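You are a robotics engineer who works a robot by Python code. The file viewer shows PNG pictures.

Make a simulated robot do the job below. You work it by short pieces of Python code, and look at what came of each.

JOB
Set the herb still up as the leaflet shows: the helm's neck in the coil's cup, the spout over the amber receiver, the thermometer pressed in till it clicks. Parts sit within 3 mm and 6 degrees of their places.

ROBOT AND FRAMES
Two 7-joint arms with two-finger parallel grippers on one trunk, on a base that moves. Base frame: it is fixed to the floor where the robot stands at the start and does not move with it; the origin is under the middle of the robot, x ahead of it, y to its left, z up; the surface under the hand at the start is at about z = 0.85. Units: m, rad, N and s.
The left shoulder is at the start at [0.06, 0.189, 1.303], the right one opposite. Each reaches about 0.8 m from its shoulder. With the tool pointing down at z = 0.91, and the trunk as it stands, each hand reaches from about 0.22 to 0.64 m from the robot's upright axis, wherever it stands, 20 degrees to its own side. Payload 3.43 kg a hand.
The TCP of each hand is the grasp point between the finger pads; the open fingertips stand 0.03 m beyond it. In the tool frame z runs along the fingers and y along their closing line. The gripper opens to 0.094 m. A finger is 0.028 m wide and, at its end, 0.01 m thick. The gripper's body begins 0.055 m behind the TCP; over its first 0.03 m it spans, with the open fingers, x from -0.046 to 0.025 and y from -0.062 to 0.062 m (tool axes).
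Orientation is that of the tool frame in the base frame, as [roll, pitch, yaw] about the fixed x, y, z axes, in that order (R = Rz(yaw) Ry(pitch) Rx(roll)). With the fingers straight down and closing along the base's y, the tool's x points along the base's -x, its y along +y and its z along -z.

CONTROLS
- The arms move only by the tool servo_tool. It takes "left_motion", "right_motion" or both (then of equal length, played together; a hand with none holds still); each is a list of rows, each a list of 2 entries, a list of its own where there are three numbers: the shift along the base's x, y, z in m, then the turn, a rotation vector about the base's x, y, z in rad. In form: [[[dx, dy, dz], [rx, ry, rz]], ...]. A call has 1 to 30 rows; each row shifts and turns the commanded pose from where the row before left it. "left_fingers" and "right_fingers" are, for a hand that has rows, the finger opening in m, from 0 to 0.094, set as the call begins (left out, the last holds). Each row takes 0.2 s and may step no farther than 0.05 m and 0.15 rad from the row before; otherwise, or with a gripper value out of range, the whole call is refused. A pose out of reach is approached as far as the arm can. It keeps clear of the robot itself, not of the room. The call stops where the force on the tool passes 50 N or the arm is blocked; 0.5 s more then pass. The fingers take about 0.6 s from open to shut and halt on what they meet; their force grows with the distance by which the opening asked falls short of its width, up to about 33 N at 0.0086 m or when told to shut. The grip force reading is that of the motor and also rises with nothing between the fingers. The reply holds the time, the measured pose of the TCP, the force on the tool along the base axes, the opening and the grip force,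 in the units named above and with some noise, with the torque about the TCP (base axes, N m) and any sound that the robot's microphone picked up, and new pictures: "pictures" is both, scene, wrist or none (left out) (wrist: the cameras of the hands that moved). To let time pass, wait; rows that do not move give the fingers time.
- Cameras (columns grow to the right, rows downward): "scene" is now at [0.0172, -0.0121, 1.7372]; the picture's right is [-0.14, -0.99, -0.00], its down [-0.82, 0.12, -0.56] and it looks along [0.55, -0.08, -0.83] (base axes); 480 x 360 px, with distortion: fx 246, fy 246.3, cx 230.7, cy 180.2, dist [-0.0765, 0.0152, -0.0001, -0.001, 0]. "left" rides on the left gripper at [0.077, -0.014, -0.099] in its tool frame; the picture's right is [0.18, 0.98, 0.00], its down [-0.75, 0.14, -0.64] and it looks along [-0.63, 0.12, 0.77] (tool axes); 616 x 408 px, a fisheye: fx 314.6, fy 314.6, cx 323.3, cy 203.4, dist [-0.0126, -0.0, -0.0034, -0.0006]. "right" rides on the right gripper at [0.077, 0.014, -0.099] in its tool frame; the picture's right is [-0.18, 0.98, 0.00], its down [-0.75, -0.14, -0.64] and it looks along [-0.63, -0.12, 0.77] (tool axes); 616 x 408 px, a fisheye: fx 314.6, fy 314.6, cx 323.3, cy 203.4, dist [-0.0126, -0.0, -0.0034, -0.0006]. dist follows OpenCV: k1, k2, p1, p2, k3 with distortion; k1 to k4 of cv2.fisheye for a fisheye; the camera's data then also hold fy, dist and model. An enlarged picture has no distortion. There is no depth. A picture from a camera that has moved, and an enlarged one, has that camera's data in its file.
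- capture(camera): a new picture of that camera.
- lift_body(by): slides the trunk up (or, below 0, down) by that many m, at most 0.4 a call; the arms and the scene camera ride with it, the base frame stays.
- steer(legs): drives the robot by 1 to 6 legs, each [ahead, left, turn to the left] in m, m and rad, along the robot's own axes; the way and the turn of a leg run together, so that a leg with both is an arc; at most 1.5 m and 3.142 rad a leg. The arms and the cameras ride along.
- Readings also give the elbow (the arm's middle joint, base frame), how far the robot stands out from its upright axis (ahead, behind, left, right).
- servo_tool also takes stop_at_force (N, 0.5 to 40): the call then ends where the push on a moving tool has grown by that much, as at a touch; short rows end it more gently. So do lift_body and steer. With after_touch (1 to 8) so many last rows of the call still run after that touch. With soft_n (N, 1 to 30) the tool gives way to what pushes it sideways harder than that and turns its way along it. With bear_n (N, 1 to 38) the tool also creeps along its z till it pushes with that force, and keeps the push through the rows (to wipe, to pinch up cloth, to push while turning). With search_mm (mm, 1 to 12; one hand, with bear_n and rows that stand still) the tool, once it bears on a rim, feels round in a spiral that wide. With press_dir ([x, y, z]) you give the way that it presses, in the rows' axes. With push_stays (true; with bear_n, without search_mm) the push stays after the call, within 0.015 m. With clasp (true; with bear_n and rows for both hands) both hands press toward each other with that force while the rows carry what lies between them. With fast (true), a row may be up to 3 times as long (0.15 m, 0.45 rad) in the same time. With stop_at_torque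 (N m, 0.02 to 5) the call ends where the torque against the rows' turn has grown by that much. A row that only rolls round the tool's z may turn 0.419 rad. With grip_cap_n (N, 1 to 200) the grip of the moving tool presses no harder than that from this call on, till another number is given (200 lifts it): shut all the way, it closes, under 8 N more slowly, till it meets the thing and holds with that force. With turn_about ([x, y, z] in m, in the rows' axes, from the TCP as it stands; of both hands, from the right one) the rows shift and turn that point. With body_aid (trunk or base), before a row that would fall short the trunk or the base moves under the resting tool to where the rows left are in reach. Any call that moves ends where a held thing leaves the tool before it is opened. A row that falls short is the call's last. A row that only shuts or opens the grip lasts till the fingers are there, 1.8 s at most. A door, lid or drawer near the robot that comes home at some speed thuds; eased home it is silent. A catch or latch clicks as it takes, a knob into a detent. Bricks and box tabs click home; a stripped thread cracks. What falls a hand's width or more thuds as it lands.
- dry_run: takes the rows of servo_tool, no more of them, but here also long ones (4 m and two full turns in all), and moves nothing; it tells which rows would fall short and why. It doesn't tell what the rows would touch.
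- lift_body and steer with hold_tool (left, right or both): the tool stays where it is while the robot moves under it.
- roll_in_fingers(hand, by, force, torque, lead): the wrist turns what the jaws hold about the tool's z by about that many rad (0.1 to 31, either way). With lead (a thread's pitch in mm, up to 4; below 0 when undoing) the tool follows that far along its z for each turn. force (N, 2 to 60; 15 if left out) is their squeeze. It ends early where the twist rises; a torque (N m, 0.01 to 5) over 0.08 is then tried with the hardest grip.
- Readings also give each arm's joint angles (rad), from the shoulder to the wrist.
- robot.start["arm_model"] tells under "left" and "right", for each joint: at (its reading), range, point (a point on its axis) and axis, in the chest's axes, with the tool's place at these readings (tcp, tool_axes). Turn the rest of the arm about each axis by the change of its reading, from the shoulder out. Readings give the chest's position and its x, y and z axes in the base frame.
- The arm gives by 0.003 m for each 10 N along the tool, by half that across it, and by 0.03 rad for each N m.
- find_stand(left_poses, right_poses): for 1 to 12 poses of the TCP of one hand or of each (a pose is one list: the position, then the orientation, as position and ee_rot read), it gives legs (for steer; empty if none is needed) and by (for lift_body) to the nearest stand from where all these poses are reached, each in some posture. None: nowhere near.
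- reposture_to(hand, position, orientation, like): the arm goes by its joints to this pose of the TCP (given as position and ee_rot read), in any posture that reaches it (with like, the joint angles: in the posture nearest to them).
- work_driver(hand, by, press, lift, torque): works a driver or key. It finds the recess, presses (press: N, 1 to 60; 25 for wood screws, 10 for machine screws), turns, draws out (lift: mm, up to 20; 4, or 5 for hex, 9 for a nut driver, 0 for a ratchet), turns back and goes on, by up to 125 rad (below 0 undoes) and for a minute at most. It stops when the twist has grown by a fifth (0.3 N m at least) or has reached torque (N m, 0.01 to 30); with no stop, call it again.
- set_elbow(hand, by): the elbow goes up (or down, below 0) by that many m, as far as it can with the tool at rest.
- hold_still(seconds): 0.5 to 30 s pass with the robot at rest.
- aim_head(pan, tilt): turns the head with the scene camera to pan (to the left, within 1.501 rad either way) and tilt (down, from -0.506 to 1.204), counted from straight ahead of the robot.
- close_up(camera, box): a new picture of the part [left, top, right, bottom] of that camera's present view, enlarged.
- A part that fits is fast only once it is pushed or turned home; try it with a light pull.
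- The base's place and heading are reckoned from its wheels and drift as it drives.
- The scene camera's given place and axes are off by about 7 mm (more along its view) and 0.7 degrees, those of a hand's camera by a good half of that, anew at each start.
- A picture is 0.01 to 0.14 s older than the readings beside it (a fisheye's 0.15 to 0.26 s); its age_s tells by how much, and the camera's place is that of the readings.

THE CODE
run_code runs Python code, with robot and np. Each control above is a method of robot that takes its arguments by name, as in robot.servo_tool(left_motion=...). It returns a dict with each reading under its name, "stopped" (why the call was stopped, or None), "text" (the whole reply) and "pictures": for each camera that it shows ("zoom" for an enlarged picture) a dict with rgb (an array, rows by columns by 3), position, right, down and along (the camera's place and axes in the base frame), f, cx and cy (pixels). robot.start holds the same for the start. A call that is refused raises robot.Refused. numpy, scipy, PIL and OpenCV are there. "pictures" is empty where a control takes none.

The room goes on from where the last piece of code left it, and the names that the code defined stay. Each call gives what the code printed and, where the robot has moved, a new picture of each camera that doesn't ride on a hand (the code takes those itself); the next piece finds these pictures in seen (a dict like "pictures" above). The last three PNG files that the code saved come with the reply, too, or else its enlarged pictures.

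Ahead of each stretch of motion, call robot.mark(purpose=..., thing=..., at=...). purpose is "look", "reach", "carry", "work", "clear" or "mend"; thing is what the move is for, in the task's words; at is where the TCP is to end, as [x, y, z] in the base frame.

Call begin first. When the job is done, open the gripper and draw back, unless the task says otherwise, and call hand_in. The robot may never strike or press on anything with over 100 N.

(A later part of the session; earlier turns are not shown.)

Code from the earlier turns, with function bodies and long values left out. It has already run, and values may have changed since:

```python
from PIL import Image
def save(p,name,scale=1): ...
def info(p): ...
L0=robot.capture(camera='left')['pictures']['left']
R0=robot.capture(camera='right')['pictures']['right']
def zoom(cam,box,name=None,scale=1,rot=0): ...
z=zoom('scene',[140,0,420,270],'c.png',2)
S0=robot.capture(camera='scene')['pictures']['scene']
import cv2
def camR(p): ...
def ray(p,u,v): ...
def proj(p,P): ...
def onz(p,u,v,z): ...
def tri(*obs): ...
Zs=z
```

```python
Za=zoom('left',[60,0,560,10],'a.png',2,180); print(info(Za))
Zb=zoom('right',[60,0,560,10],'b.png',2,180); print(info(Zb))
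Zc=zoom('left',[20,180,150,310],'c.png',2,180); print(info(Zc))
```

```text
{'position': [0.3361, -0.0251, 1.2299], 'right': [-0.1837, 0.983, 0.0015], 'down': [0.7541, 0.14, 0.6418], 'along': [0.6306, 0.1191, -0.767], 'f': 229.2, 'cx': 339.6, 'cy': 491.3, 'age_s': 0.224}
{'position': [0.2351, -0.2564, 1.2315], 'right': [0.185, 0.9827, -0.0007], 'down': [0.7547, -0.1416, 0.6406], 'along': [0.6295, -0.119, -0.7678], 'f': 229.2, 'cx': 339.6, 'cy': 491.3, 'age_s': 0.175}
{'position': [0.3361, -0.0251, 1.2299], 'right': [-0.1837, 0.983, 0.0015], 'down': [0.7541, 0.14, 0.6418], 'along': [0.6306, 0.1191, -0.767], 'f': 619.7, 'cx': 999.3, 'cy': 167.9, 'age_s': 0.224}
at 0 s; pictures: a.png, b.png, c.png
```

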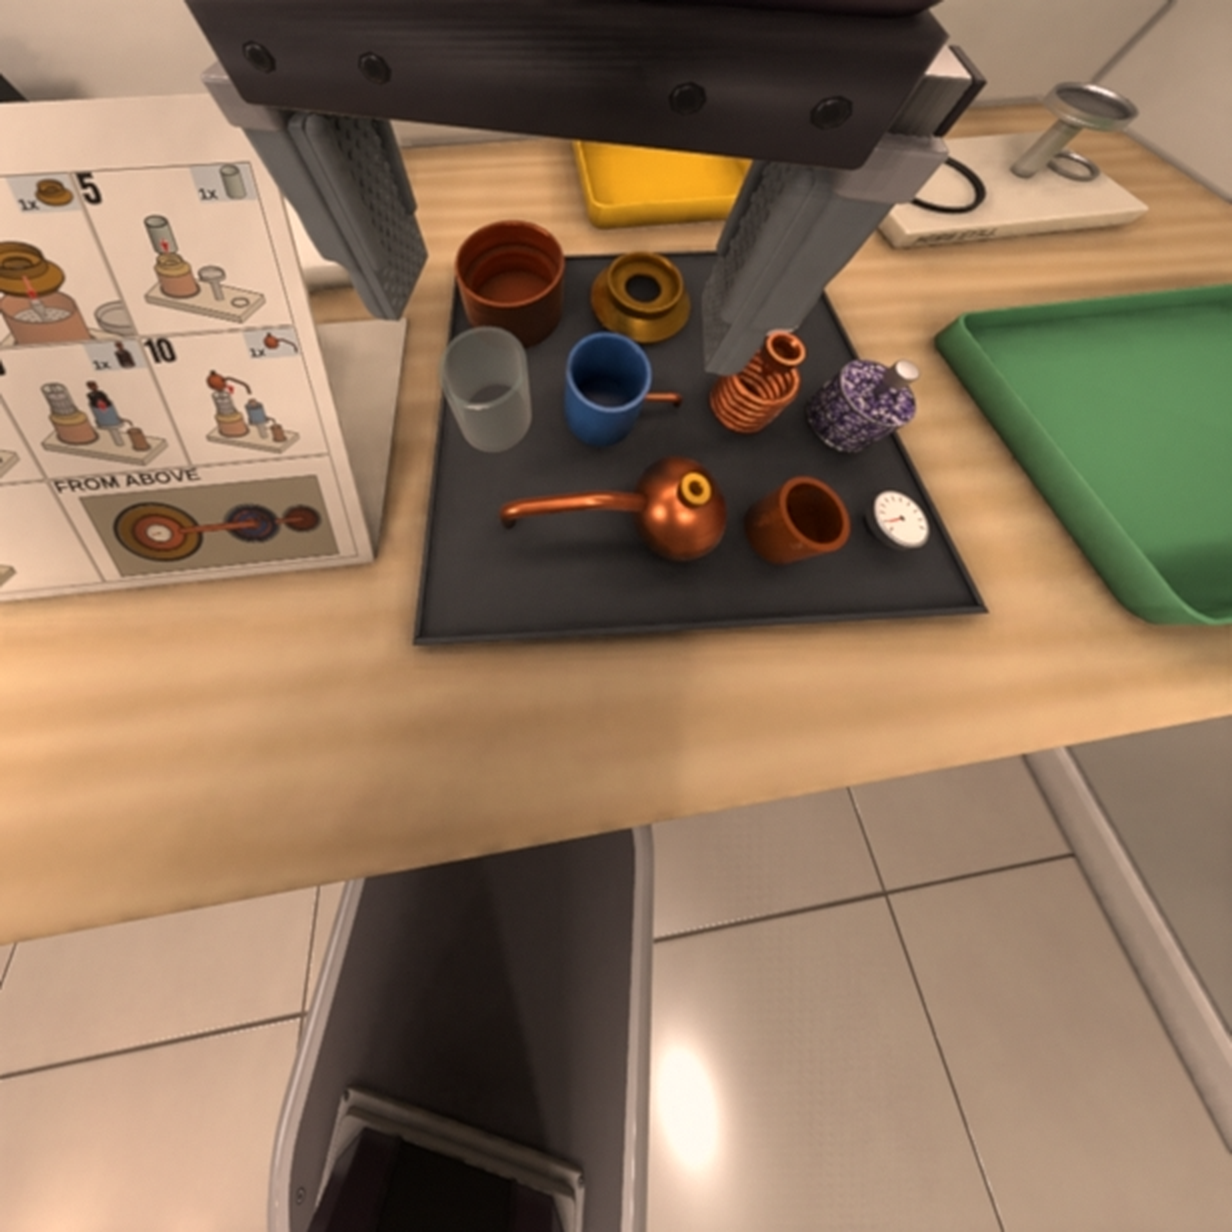

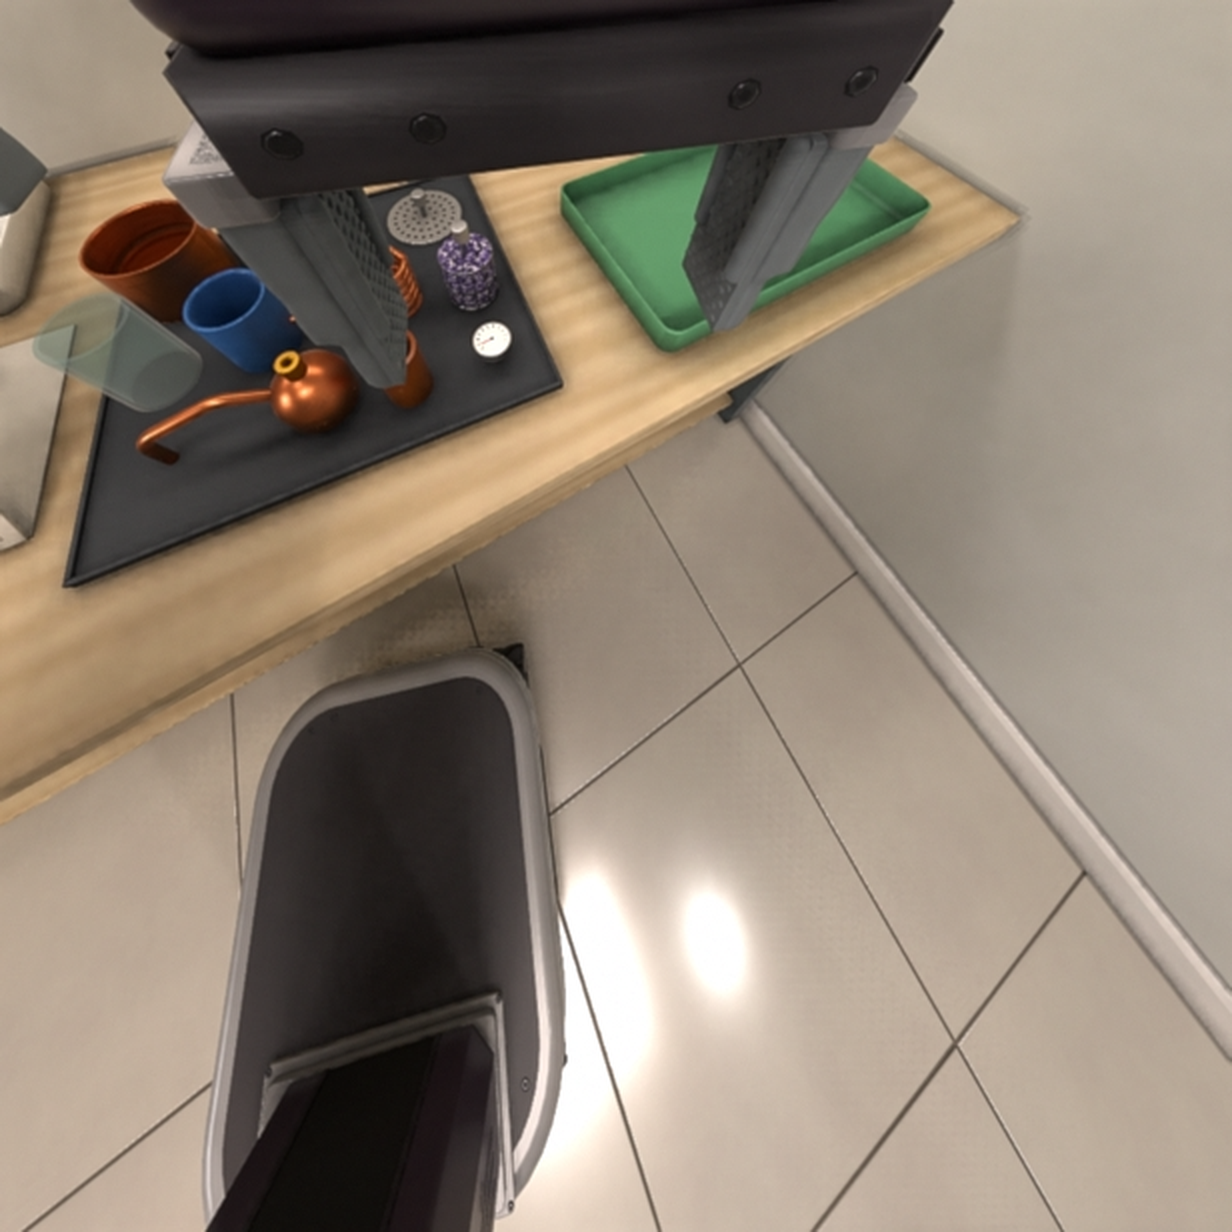

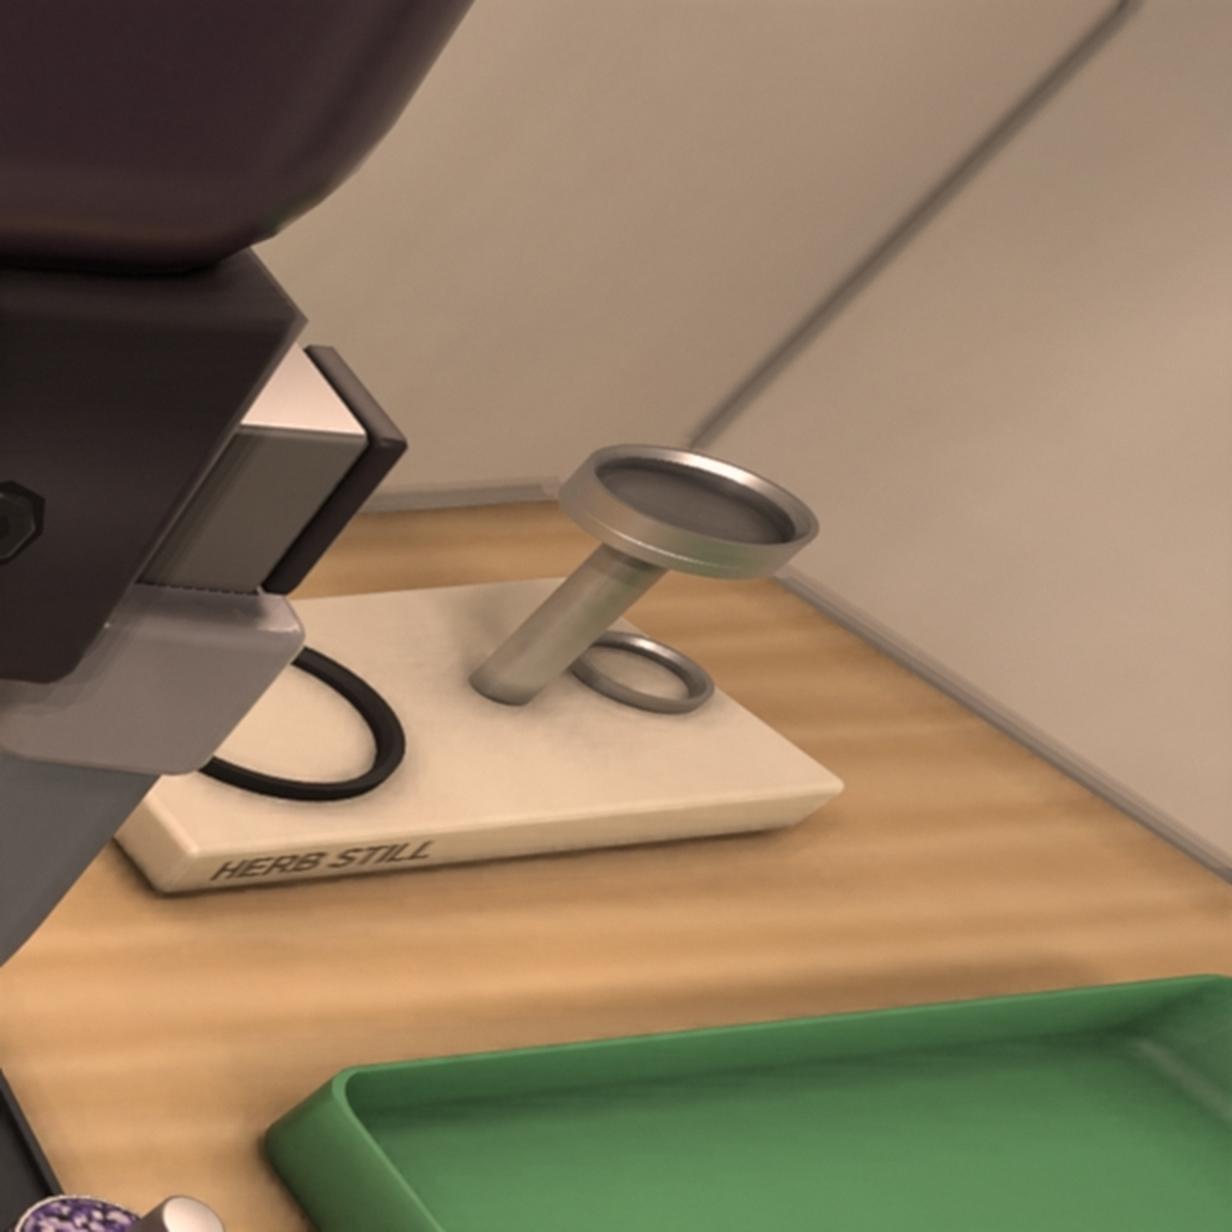

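```python
def R2(p,u,v): return (p,(1232-u)/2-0.5,(1232-v)/2-0.5)
print('col FL',tri(R2(Za,347,1090),R2(Zb,267,1066)))
print('col FR',tri(R2(Za,584,1172),R2(Zb,501,993)))
print('screw',tri(R2(Za,347,1090),R2(Zb,267,1066)))
print('tray FR',tri(R2(Za,988,611),R2(Zb,563,384)))
print('tray FL',tri(R2(Za,415,643),R2(Zb,64,585)))
print('thermo',tri(R2(Za,902,519),R2(Zb,492,340)))
print('helm top',tri(R2(Za,696,489),R2(Zb,287,363)))
print('basket top',tri(R2(Za,906,371),R2(Zb,459,228)))
print('blue top',tri(R2(Za,608,370),R2(Zb,225,301)))
print('boiler top',tri(R2(Za,510,264),R2(Zb,140,240)))
print('tile',tri(R2(Za,886,892),R2(Zb,740,665)))
for u,v in [(470,648),(350,675),(540,800),(560,1000),(230,1000)]:
    print('base',onz(*R2(Zb,u,v),0.25))
for u,v in [(0,945),(620,828),(1232,715)]: print('edgeL',onz(*R2(Za,u,v),0.85))
for u,v in [(0,785),(600,450),(1020,218)]: print('edgeR',onz(*R2(Zb,u,v),0.85))
for n,(u,v) in dict(FLbot=(168,895),FRbot=(805,825)).items(): print(n,onz(*R2(Zc,u,v),0.85))
for n,(u,v) in dict(FLtop=(195,850),FRtop=(843,785),post=(505,683),small=(640,680)).items(): print(n,onz(*R2(Zc,u,v),0.87))
print('dish',tri(R2(Zc,703,497),(Zs,528/2,334/2)))
```

```text
col FL (array([-0.0731,  0.1219,  0.267 ]), [0.0048, 0.0048])
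col FR (array([-0.0794, -0.1362,  0.2487]), [0.0016, 0.0016])
screw (array([-0.0731,  0.1219,  0.267 ]), [0.0048, 0.0048])
tray FR (array([ 0.3958, -0.2971,  0.8536]), [0.0021, 0.0021])
tray FL (array([0.3165, 0.0572, 0.8554]), [0.0014, 0.0014])
thermo (array([ 0.4341, -0.2422,  0.8799]), [0.0015, 0.0015])
helm top (array([ 0.416 , -0.0973,  0.9261]), [0.0007, 0.0007])
basket top (array([ 0.5066, -0.2284,  0.9467]), [0.0013, 0.0013])
blue top (array([ 0.4835, -0.0374,  0.923 ]), [0.0009, 0.0009])
boiler top (array([0.5654, 0.0543, 0.9226]), [0.0001, 0.0001])
tile (array([ 0.1121, -0.6263, -0.0348]), [0.0012, 0.0012])
base [ 0.2385 -0.1234  0.25  ]
base [0.2413 0.064  0.25  ]
base [ 0.0604 -0.2075  0.25  ]
base [-0.0948 -0.2048  0.25  ]
base [-0.0229  0.177   0.25  ]
edgeL [0.1753 0.2128 0.85  ]
edgeL [ 0.265  -0.0742  0.85  ]
edgeL [ 0.3723 -0.4209  0.85  ]
edgeR [0.2272 0.0525 0.85  ]
edgeR [ 0.3362 -0.3146  0.85  ]
edgeR [ 0.4934 -0.8524  0.85  ]
FLbot [ 0.7167 -0.3333  0.85  ]
FRbot [ 0.8062 -0.6061  0.85  ]
FLtop [ 0.7231 -0.3341  0.87  ]
FRtop [ 0.8095 -0.6044  0.87  ]
post [ 0.8543 -0.4985  0.87  ]
small [ 0.8674 -0.5579  0.87  ]
dish (array([ 0.7868, -0.4466,  0.9927]), [0.0061, 0.0061])
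at 0 s; pictures: none, as the robot has not moved
```

```python
Zd=zoom('scene',[290,0,430,160],'a.png',2.5); print(info(Zd),Zd['rgb'].shape)
Ze=zoom('scene',[0,0,240,200],'b.png',2.5); print(info(Ze),Ze['rgb'].shape)
Zf=zoom('left',[105,10,285,160],'c.png',2,180); print(info(Zf))
```

```text
{'position': [0.0172, -0.0121, 1.7372], 'right': [-0.1404, -0.9901, -0.0006], 'down': [-0.8209, 0.1168, -0.559], 'along': [0.5535, -0.078, -0.8292], 'f': 503.3, 'cx': -42.9, 'cy': 399.7, 'age_s': 0.037} (358, 480, 3)
{'position': [0.0172, -0.0121, 1.7372], 'right': [-0.1404, -0.9901, -0.0006], 'down': [-0.8209, 0.1168, -0.559], 'along': [0.5535, -0.078, -0.8292], 'f': 405.4, 'cx': 438.9, 'cy': 323.5, 'age_s': 0.037} (358, 480, 3)
{'position': [0.3361, -0.0251, 1.2299], 'right': [-0.1837, 0.983, 0.0015], 'down': [0.7541, 0.14, 0.6418], 'along': [0.6306, 0.1191, -0.767], 'f': 683.2, 'cx': 700.1, 'cy': 665.6, 'age_s': 0.224}
at 0 s; pictures: a.png, b.png, c.png
```

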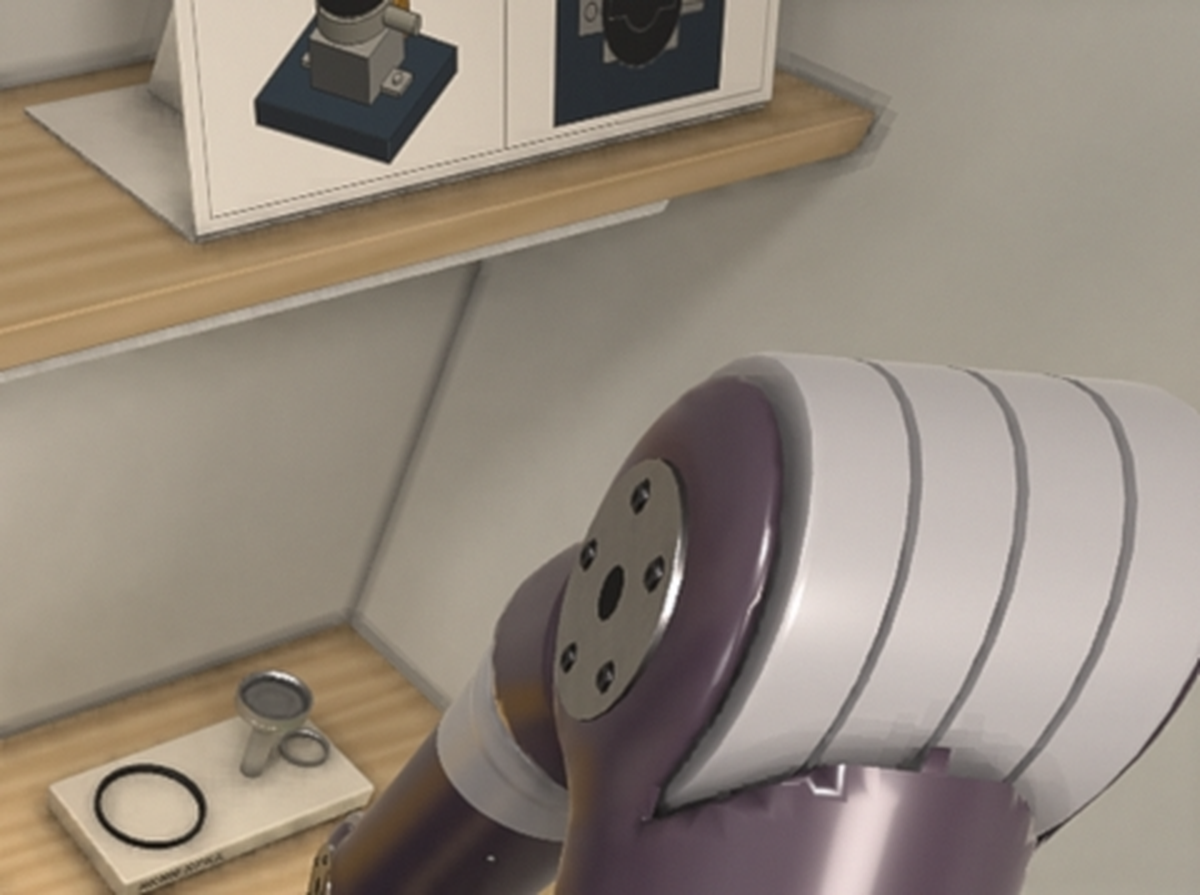

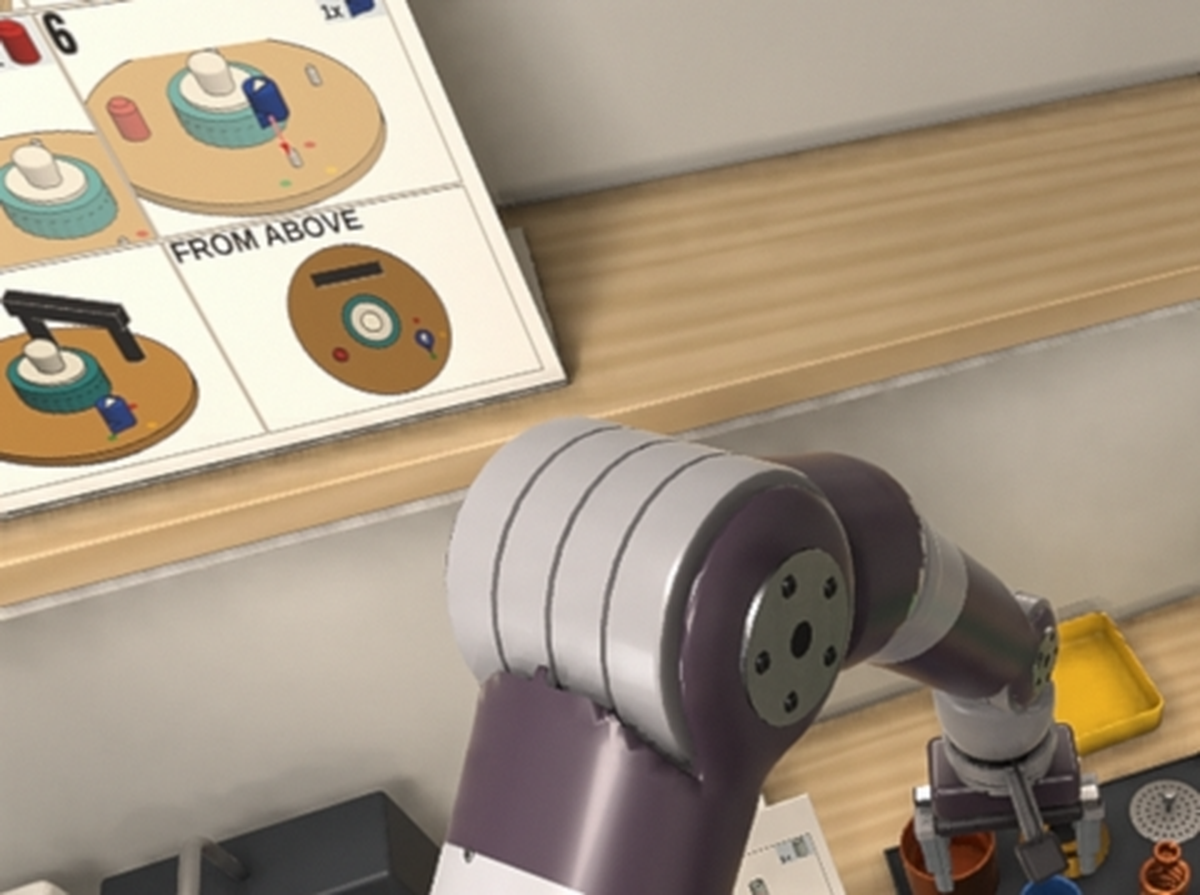

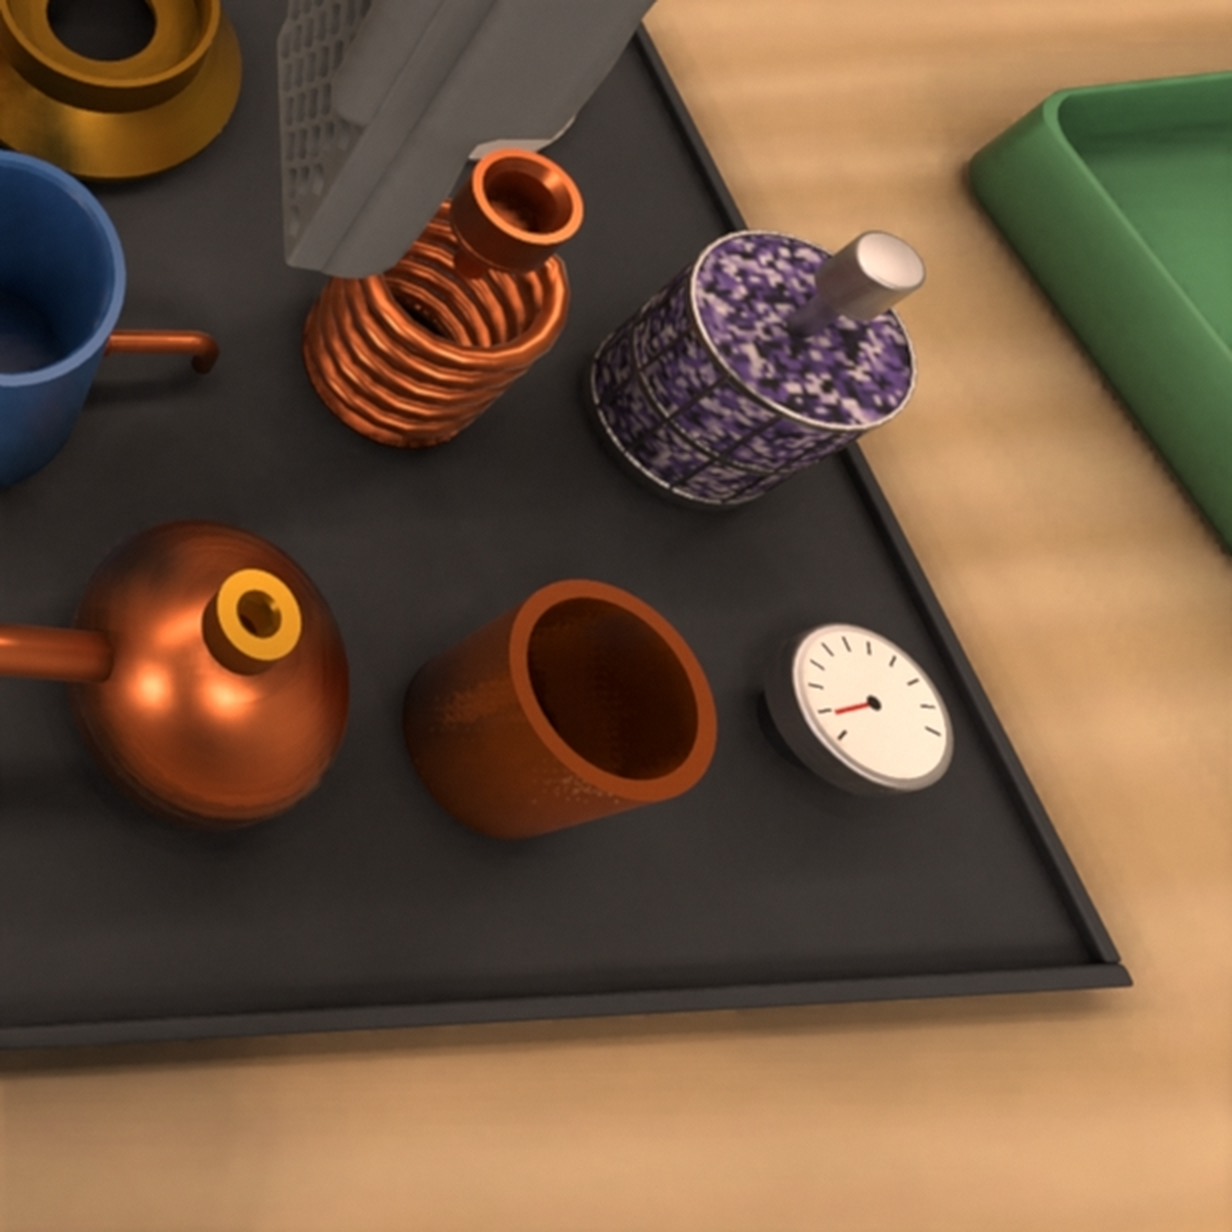

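```python
def P25(p,u,v): return (p,u/2.5-0.3,v/2.5-0.3)
c=onz(*P25(Zd,352,623),0.85); w1=onz(*P25(Zd,0,742),0.85); w2=onz(*P25(Ze,800,725),0.85); w3=onz(*P25(Ze,1200,590),0.85); r1=onz(*P25(Zd,440,708),0.85)
print(c,w1,w2,w3,r1)
t=(w2-c)/np.linalg.norm(w2-c); n=np.array([t[1],-t[0],0]); print('n',n,np.degrees(np.arctan2(n[1],n[0])))
def ds(P): return np.array([P@n,P@t,P[2]])
print(ds(c),ds(w1),ds(w3),ds(r1))
def onplane(p,u,v,nn,k):
    o,d=ray(p,u,v); return o+d*(k-o@nn)/(d@nn)
for q in [P25(Ze,520,208),P25(Ze,1200,75),P25(Zd,0,92)]:
    print('shelf back',ds(onplane(*q,n,c@n)))
for q in [P25(Zd,872,112),P25(Zd,855,153)]:
    print('shelf right',ds(onplane(*q,t,c@t)))
for zz in(1.38,1.40,1.42):
  print(zz,[ds(onz(*q,zz)) for q in [P25(Ze,0,567),P25(Ze,1200,267),P25(Zd,0,331),P25(Zd,872,112)]])
z=zoom('left',[440,22,555,82],'a.png',2,180); Zab=z
z=zoom('left',[565,40,616,100],'b.png',2,180)
z=zoom('left',[470,75,550,160],'c.png',2,180)
```

```text
[ 1.0202 -0.6471  0.85  ] [ 0.8986 -0.2427  0.85  ] [0.7693 0.2185 0.85  ] [ 0.9157 -0.2663  0.85  ] [ 0.8832 -0.6906  0.85  ]
n [0.9605 0.2784 0.    ] 16.163973895765757
[ 0.7997 -0.9055  0.85  ] [ 0.7955 -0.4833  0.85  ] [ 0.8053 -0.5107  0.85  ] [ 0.6561 -0.9092  0.85  ]
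shelf back [0.7997 0.0422 1.4094]
shelf back [ 0.7997 -0.4557  1.409 ]
shelf back [ 0.7997 -0.4418  1.409 ]
shelf right [ 0.5595 -0.9055  1.4089]
shelf right [ 0.5559 -0.9055  1.3882]
1.38 [array([0.597 , 0.3318, 1.38  ]), array([ 0.6017, -0.3555,  1.38  ]), array([ 0.602 , -0.3436,  1.38  ]), array([ 0.6076, -0.9838,  1.38  ])]
1.4 [array([0.5643, 0.3123, 1.4   ]), array([ 0.5687, -0.3365,  1.4   ]), array([ 0.5691, -0.3253,  1.4   ]), array([ 0.5743, -0.9297,  1.4   ])]
1.42 [array([0.5316, 0.2928, 1.42  ]), array([ 0.5358, -0.3175,  1.42  ]), array([ 0.5361, -0.307 ,  1.42  ]), array([ 0.541 , -0.8755,  1.42  ])]
at 0 s; pictures: a.png, b.png, c.png
```

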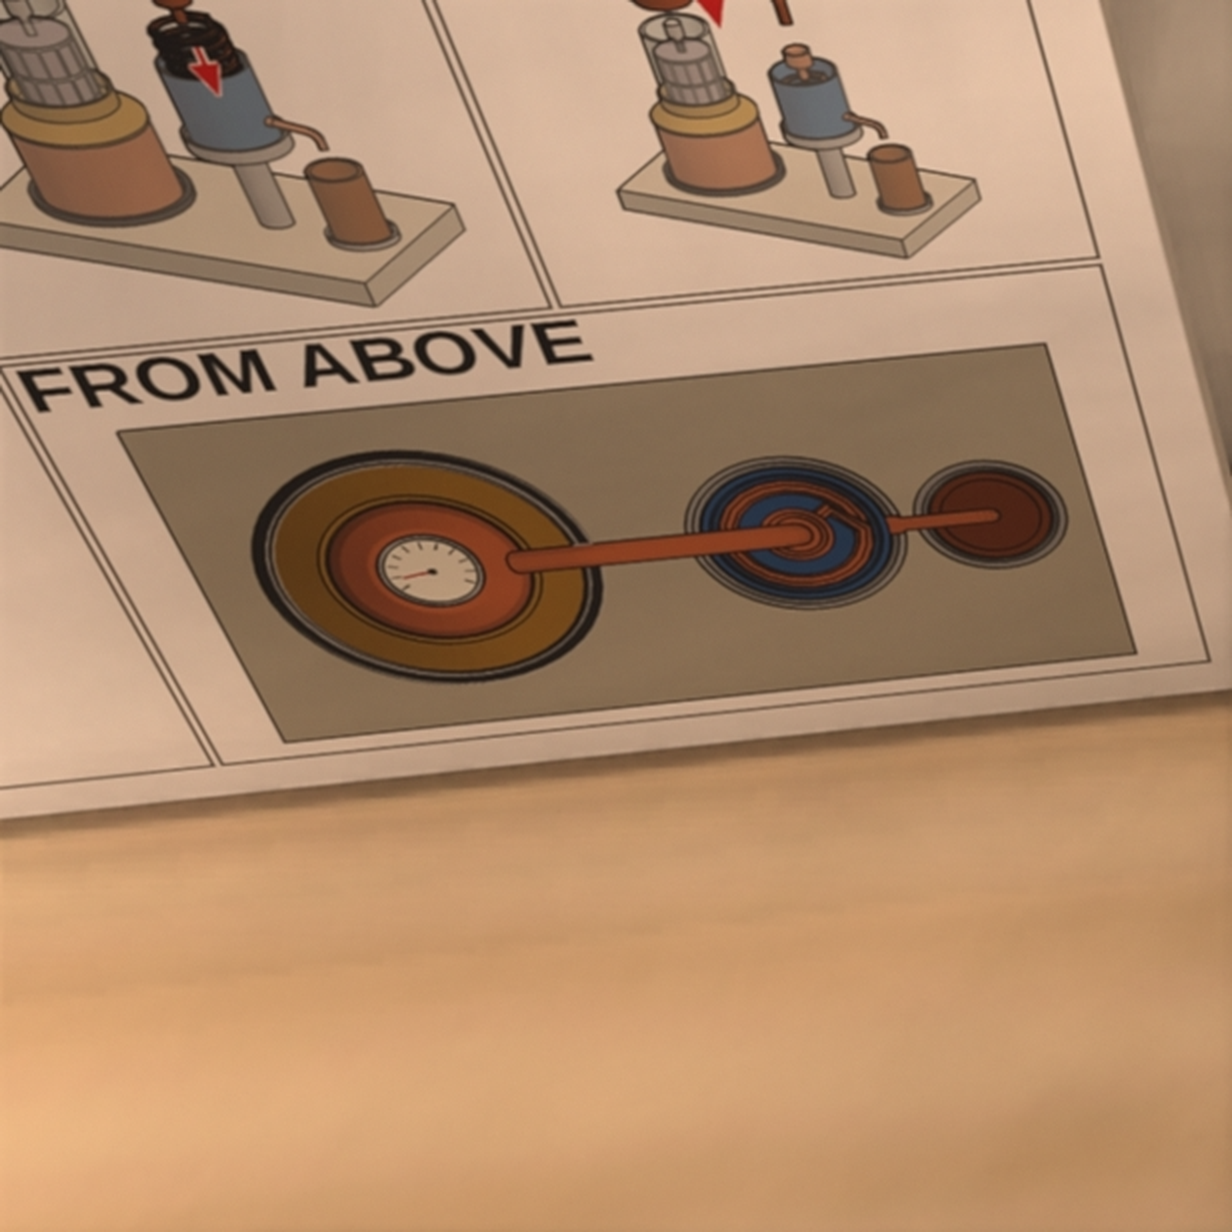

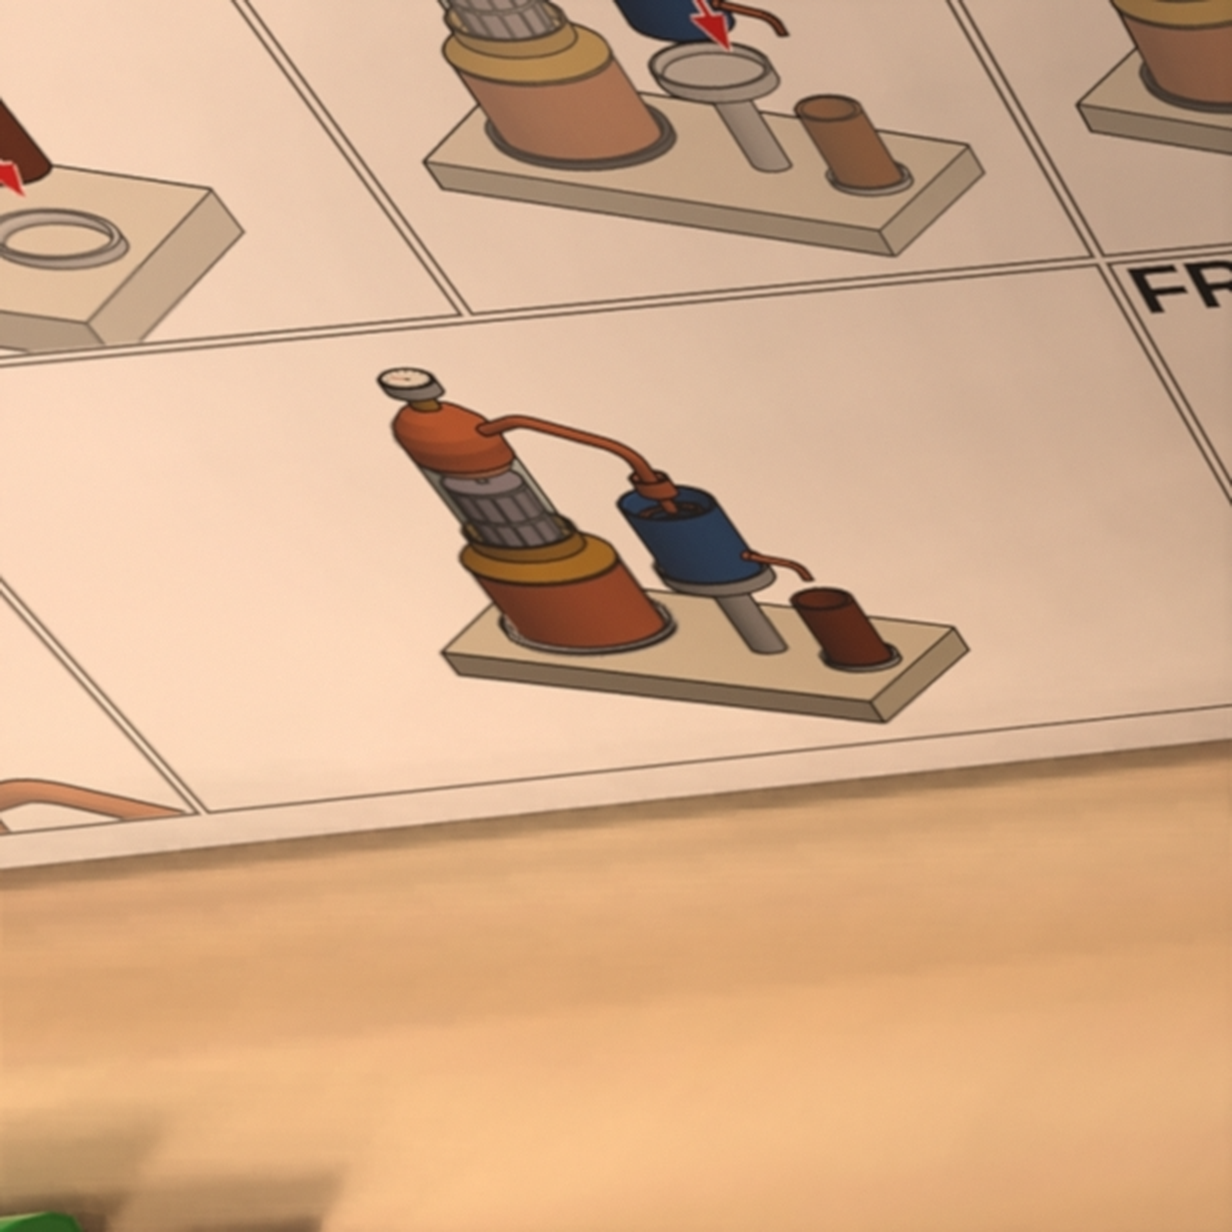

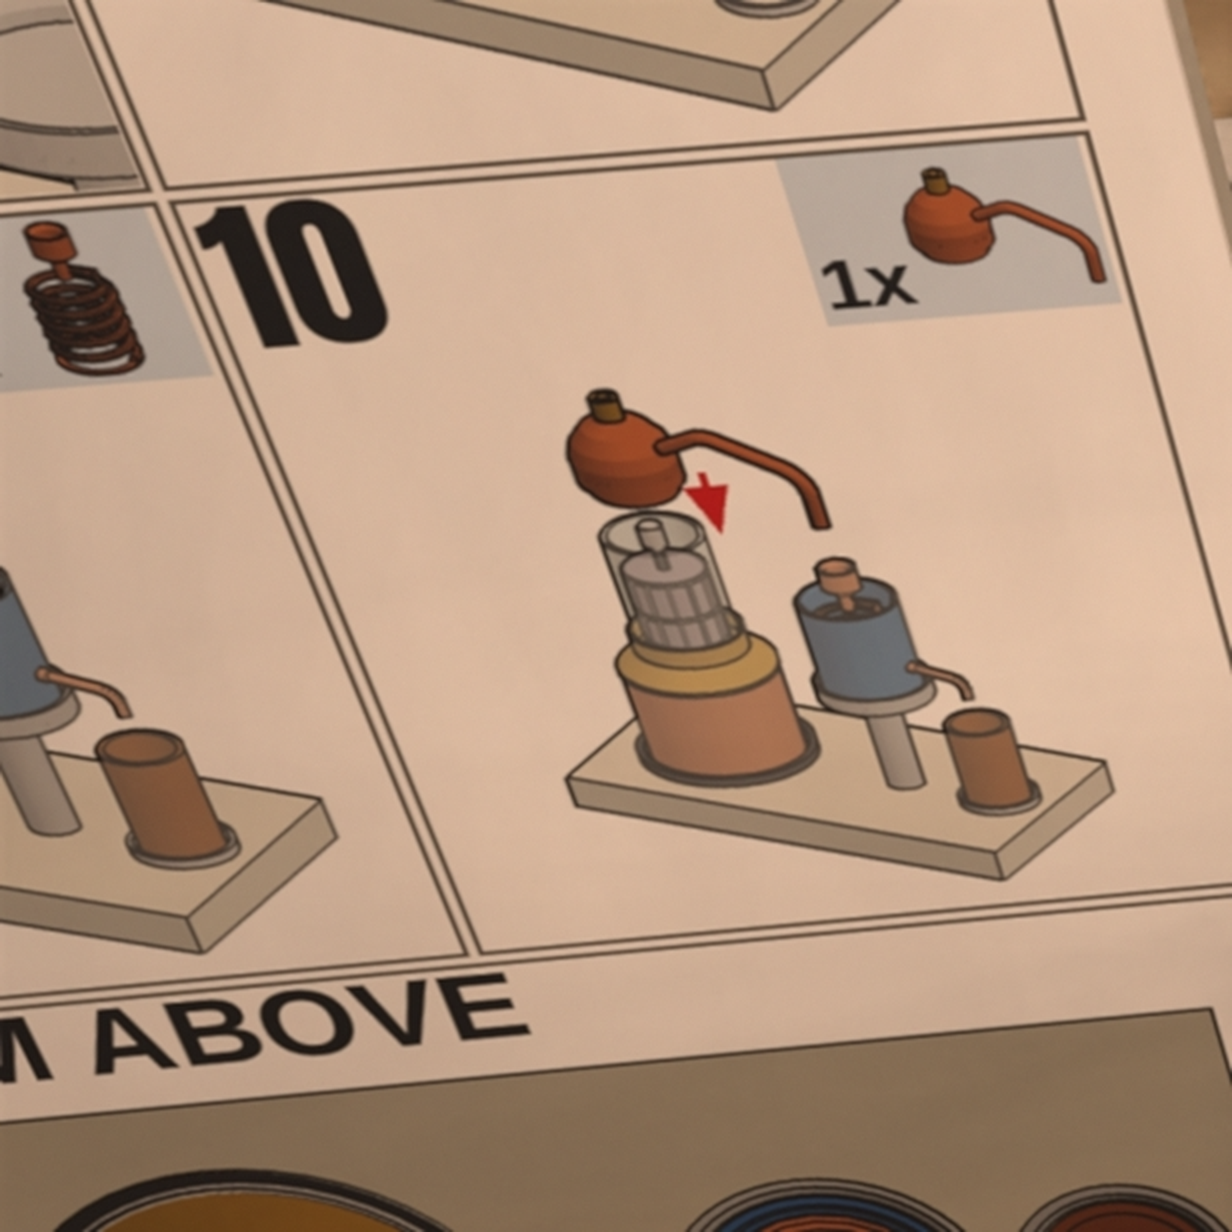

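```python
import datetime; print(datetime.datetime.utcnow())
from PIL import ImageDraw
from scipy import ndimage as ndi
SZ={'scene':(480,360),'left':(616,408),'right':(616,408)}
def cap(cam):
    p=robot.capture(camera=cam)['pictures'][cam]; p['cam']=cam; return p
def zoom_at(full,P,rad):
    cam=full['cam']; P=np.array(P,float)
    pts=P+rad*np.array([[1,0,0],[-1,0,0],[0,1,0],[0,-1,0],[0,0,1],[0,0,-1.]])
    uv=proj(full,pts); W,H=SZ[cam]
    l,tp=uv.min(0); r,b=uv.max(0)
    l,r=np.clip([l,r],0,W); tp,b=np.clip([tp,b],0,H)
    if r-l<10: l,r=(0,10) if l<10 else (min(l,W-10),min(l,W-10)+10)
    if b-tp<10: tp,b=(0,10) if tp<10 else (min(tp,H-10),min(tp,H-10)+10)
    z=robot.close_up(camera=cam,box=[float(l),float(tp),float(r),float(b)])['pictures']['zoom']; z['cam']=cam
    return z
def montage(ims,name,cols=3,size=500):
    rows=(len(ims)+cols-1)//cols; M=Image.new('RGB',(cols*size,rows*size))
    for i,im in enumerate(ims):
        if isinstance(im,dict): im=Image.fromarray(im['rgb'])
        s=size/max(im.size); M.paste(im.resize((int(im.width*s),int(im.height*s)),Image.LANCZOS),((i%cols)*size,(i//cols)*size))
    M.save(name)
F0={c:cap(c) for c in SZ}
guess=dict(boiler=(0.565,0.054,0.89),lid=(0.588,-0.058,0.87),sieve=(0.603,-0.17,0.865),glass=(0.468,0.06,0.895),cooler=(0.4835,-0.045,0.89),coil=(0.50,-0.147,0.895),basket=(0.507,-0.228,0.90),helm=(0.416,-0.097,0.89),neck=(0.395,0.01,0.89),receiver=(0.425,-0.178,0.88),thermo=(0.434,-0.242,0.87),ring=(0.79,-0.375,0.875),dish=(0.82,-0.48,0.92))
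V0={}
for c in SZ:
    for k,P in guess.items():
        V0[c,k]=zoom_at(F0[c],P,0.06)
for c,nm in zip(SZ,'abc'):
    montage([V0[c,k] for k in guess],nm+'.png',4,380)
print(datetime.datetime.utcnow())
```

```text
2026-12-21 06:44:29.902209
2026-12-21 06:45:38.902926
at 0 s; pictures: a.png, b.png, c.png
```

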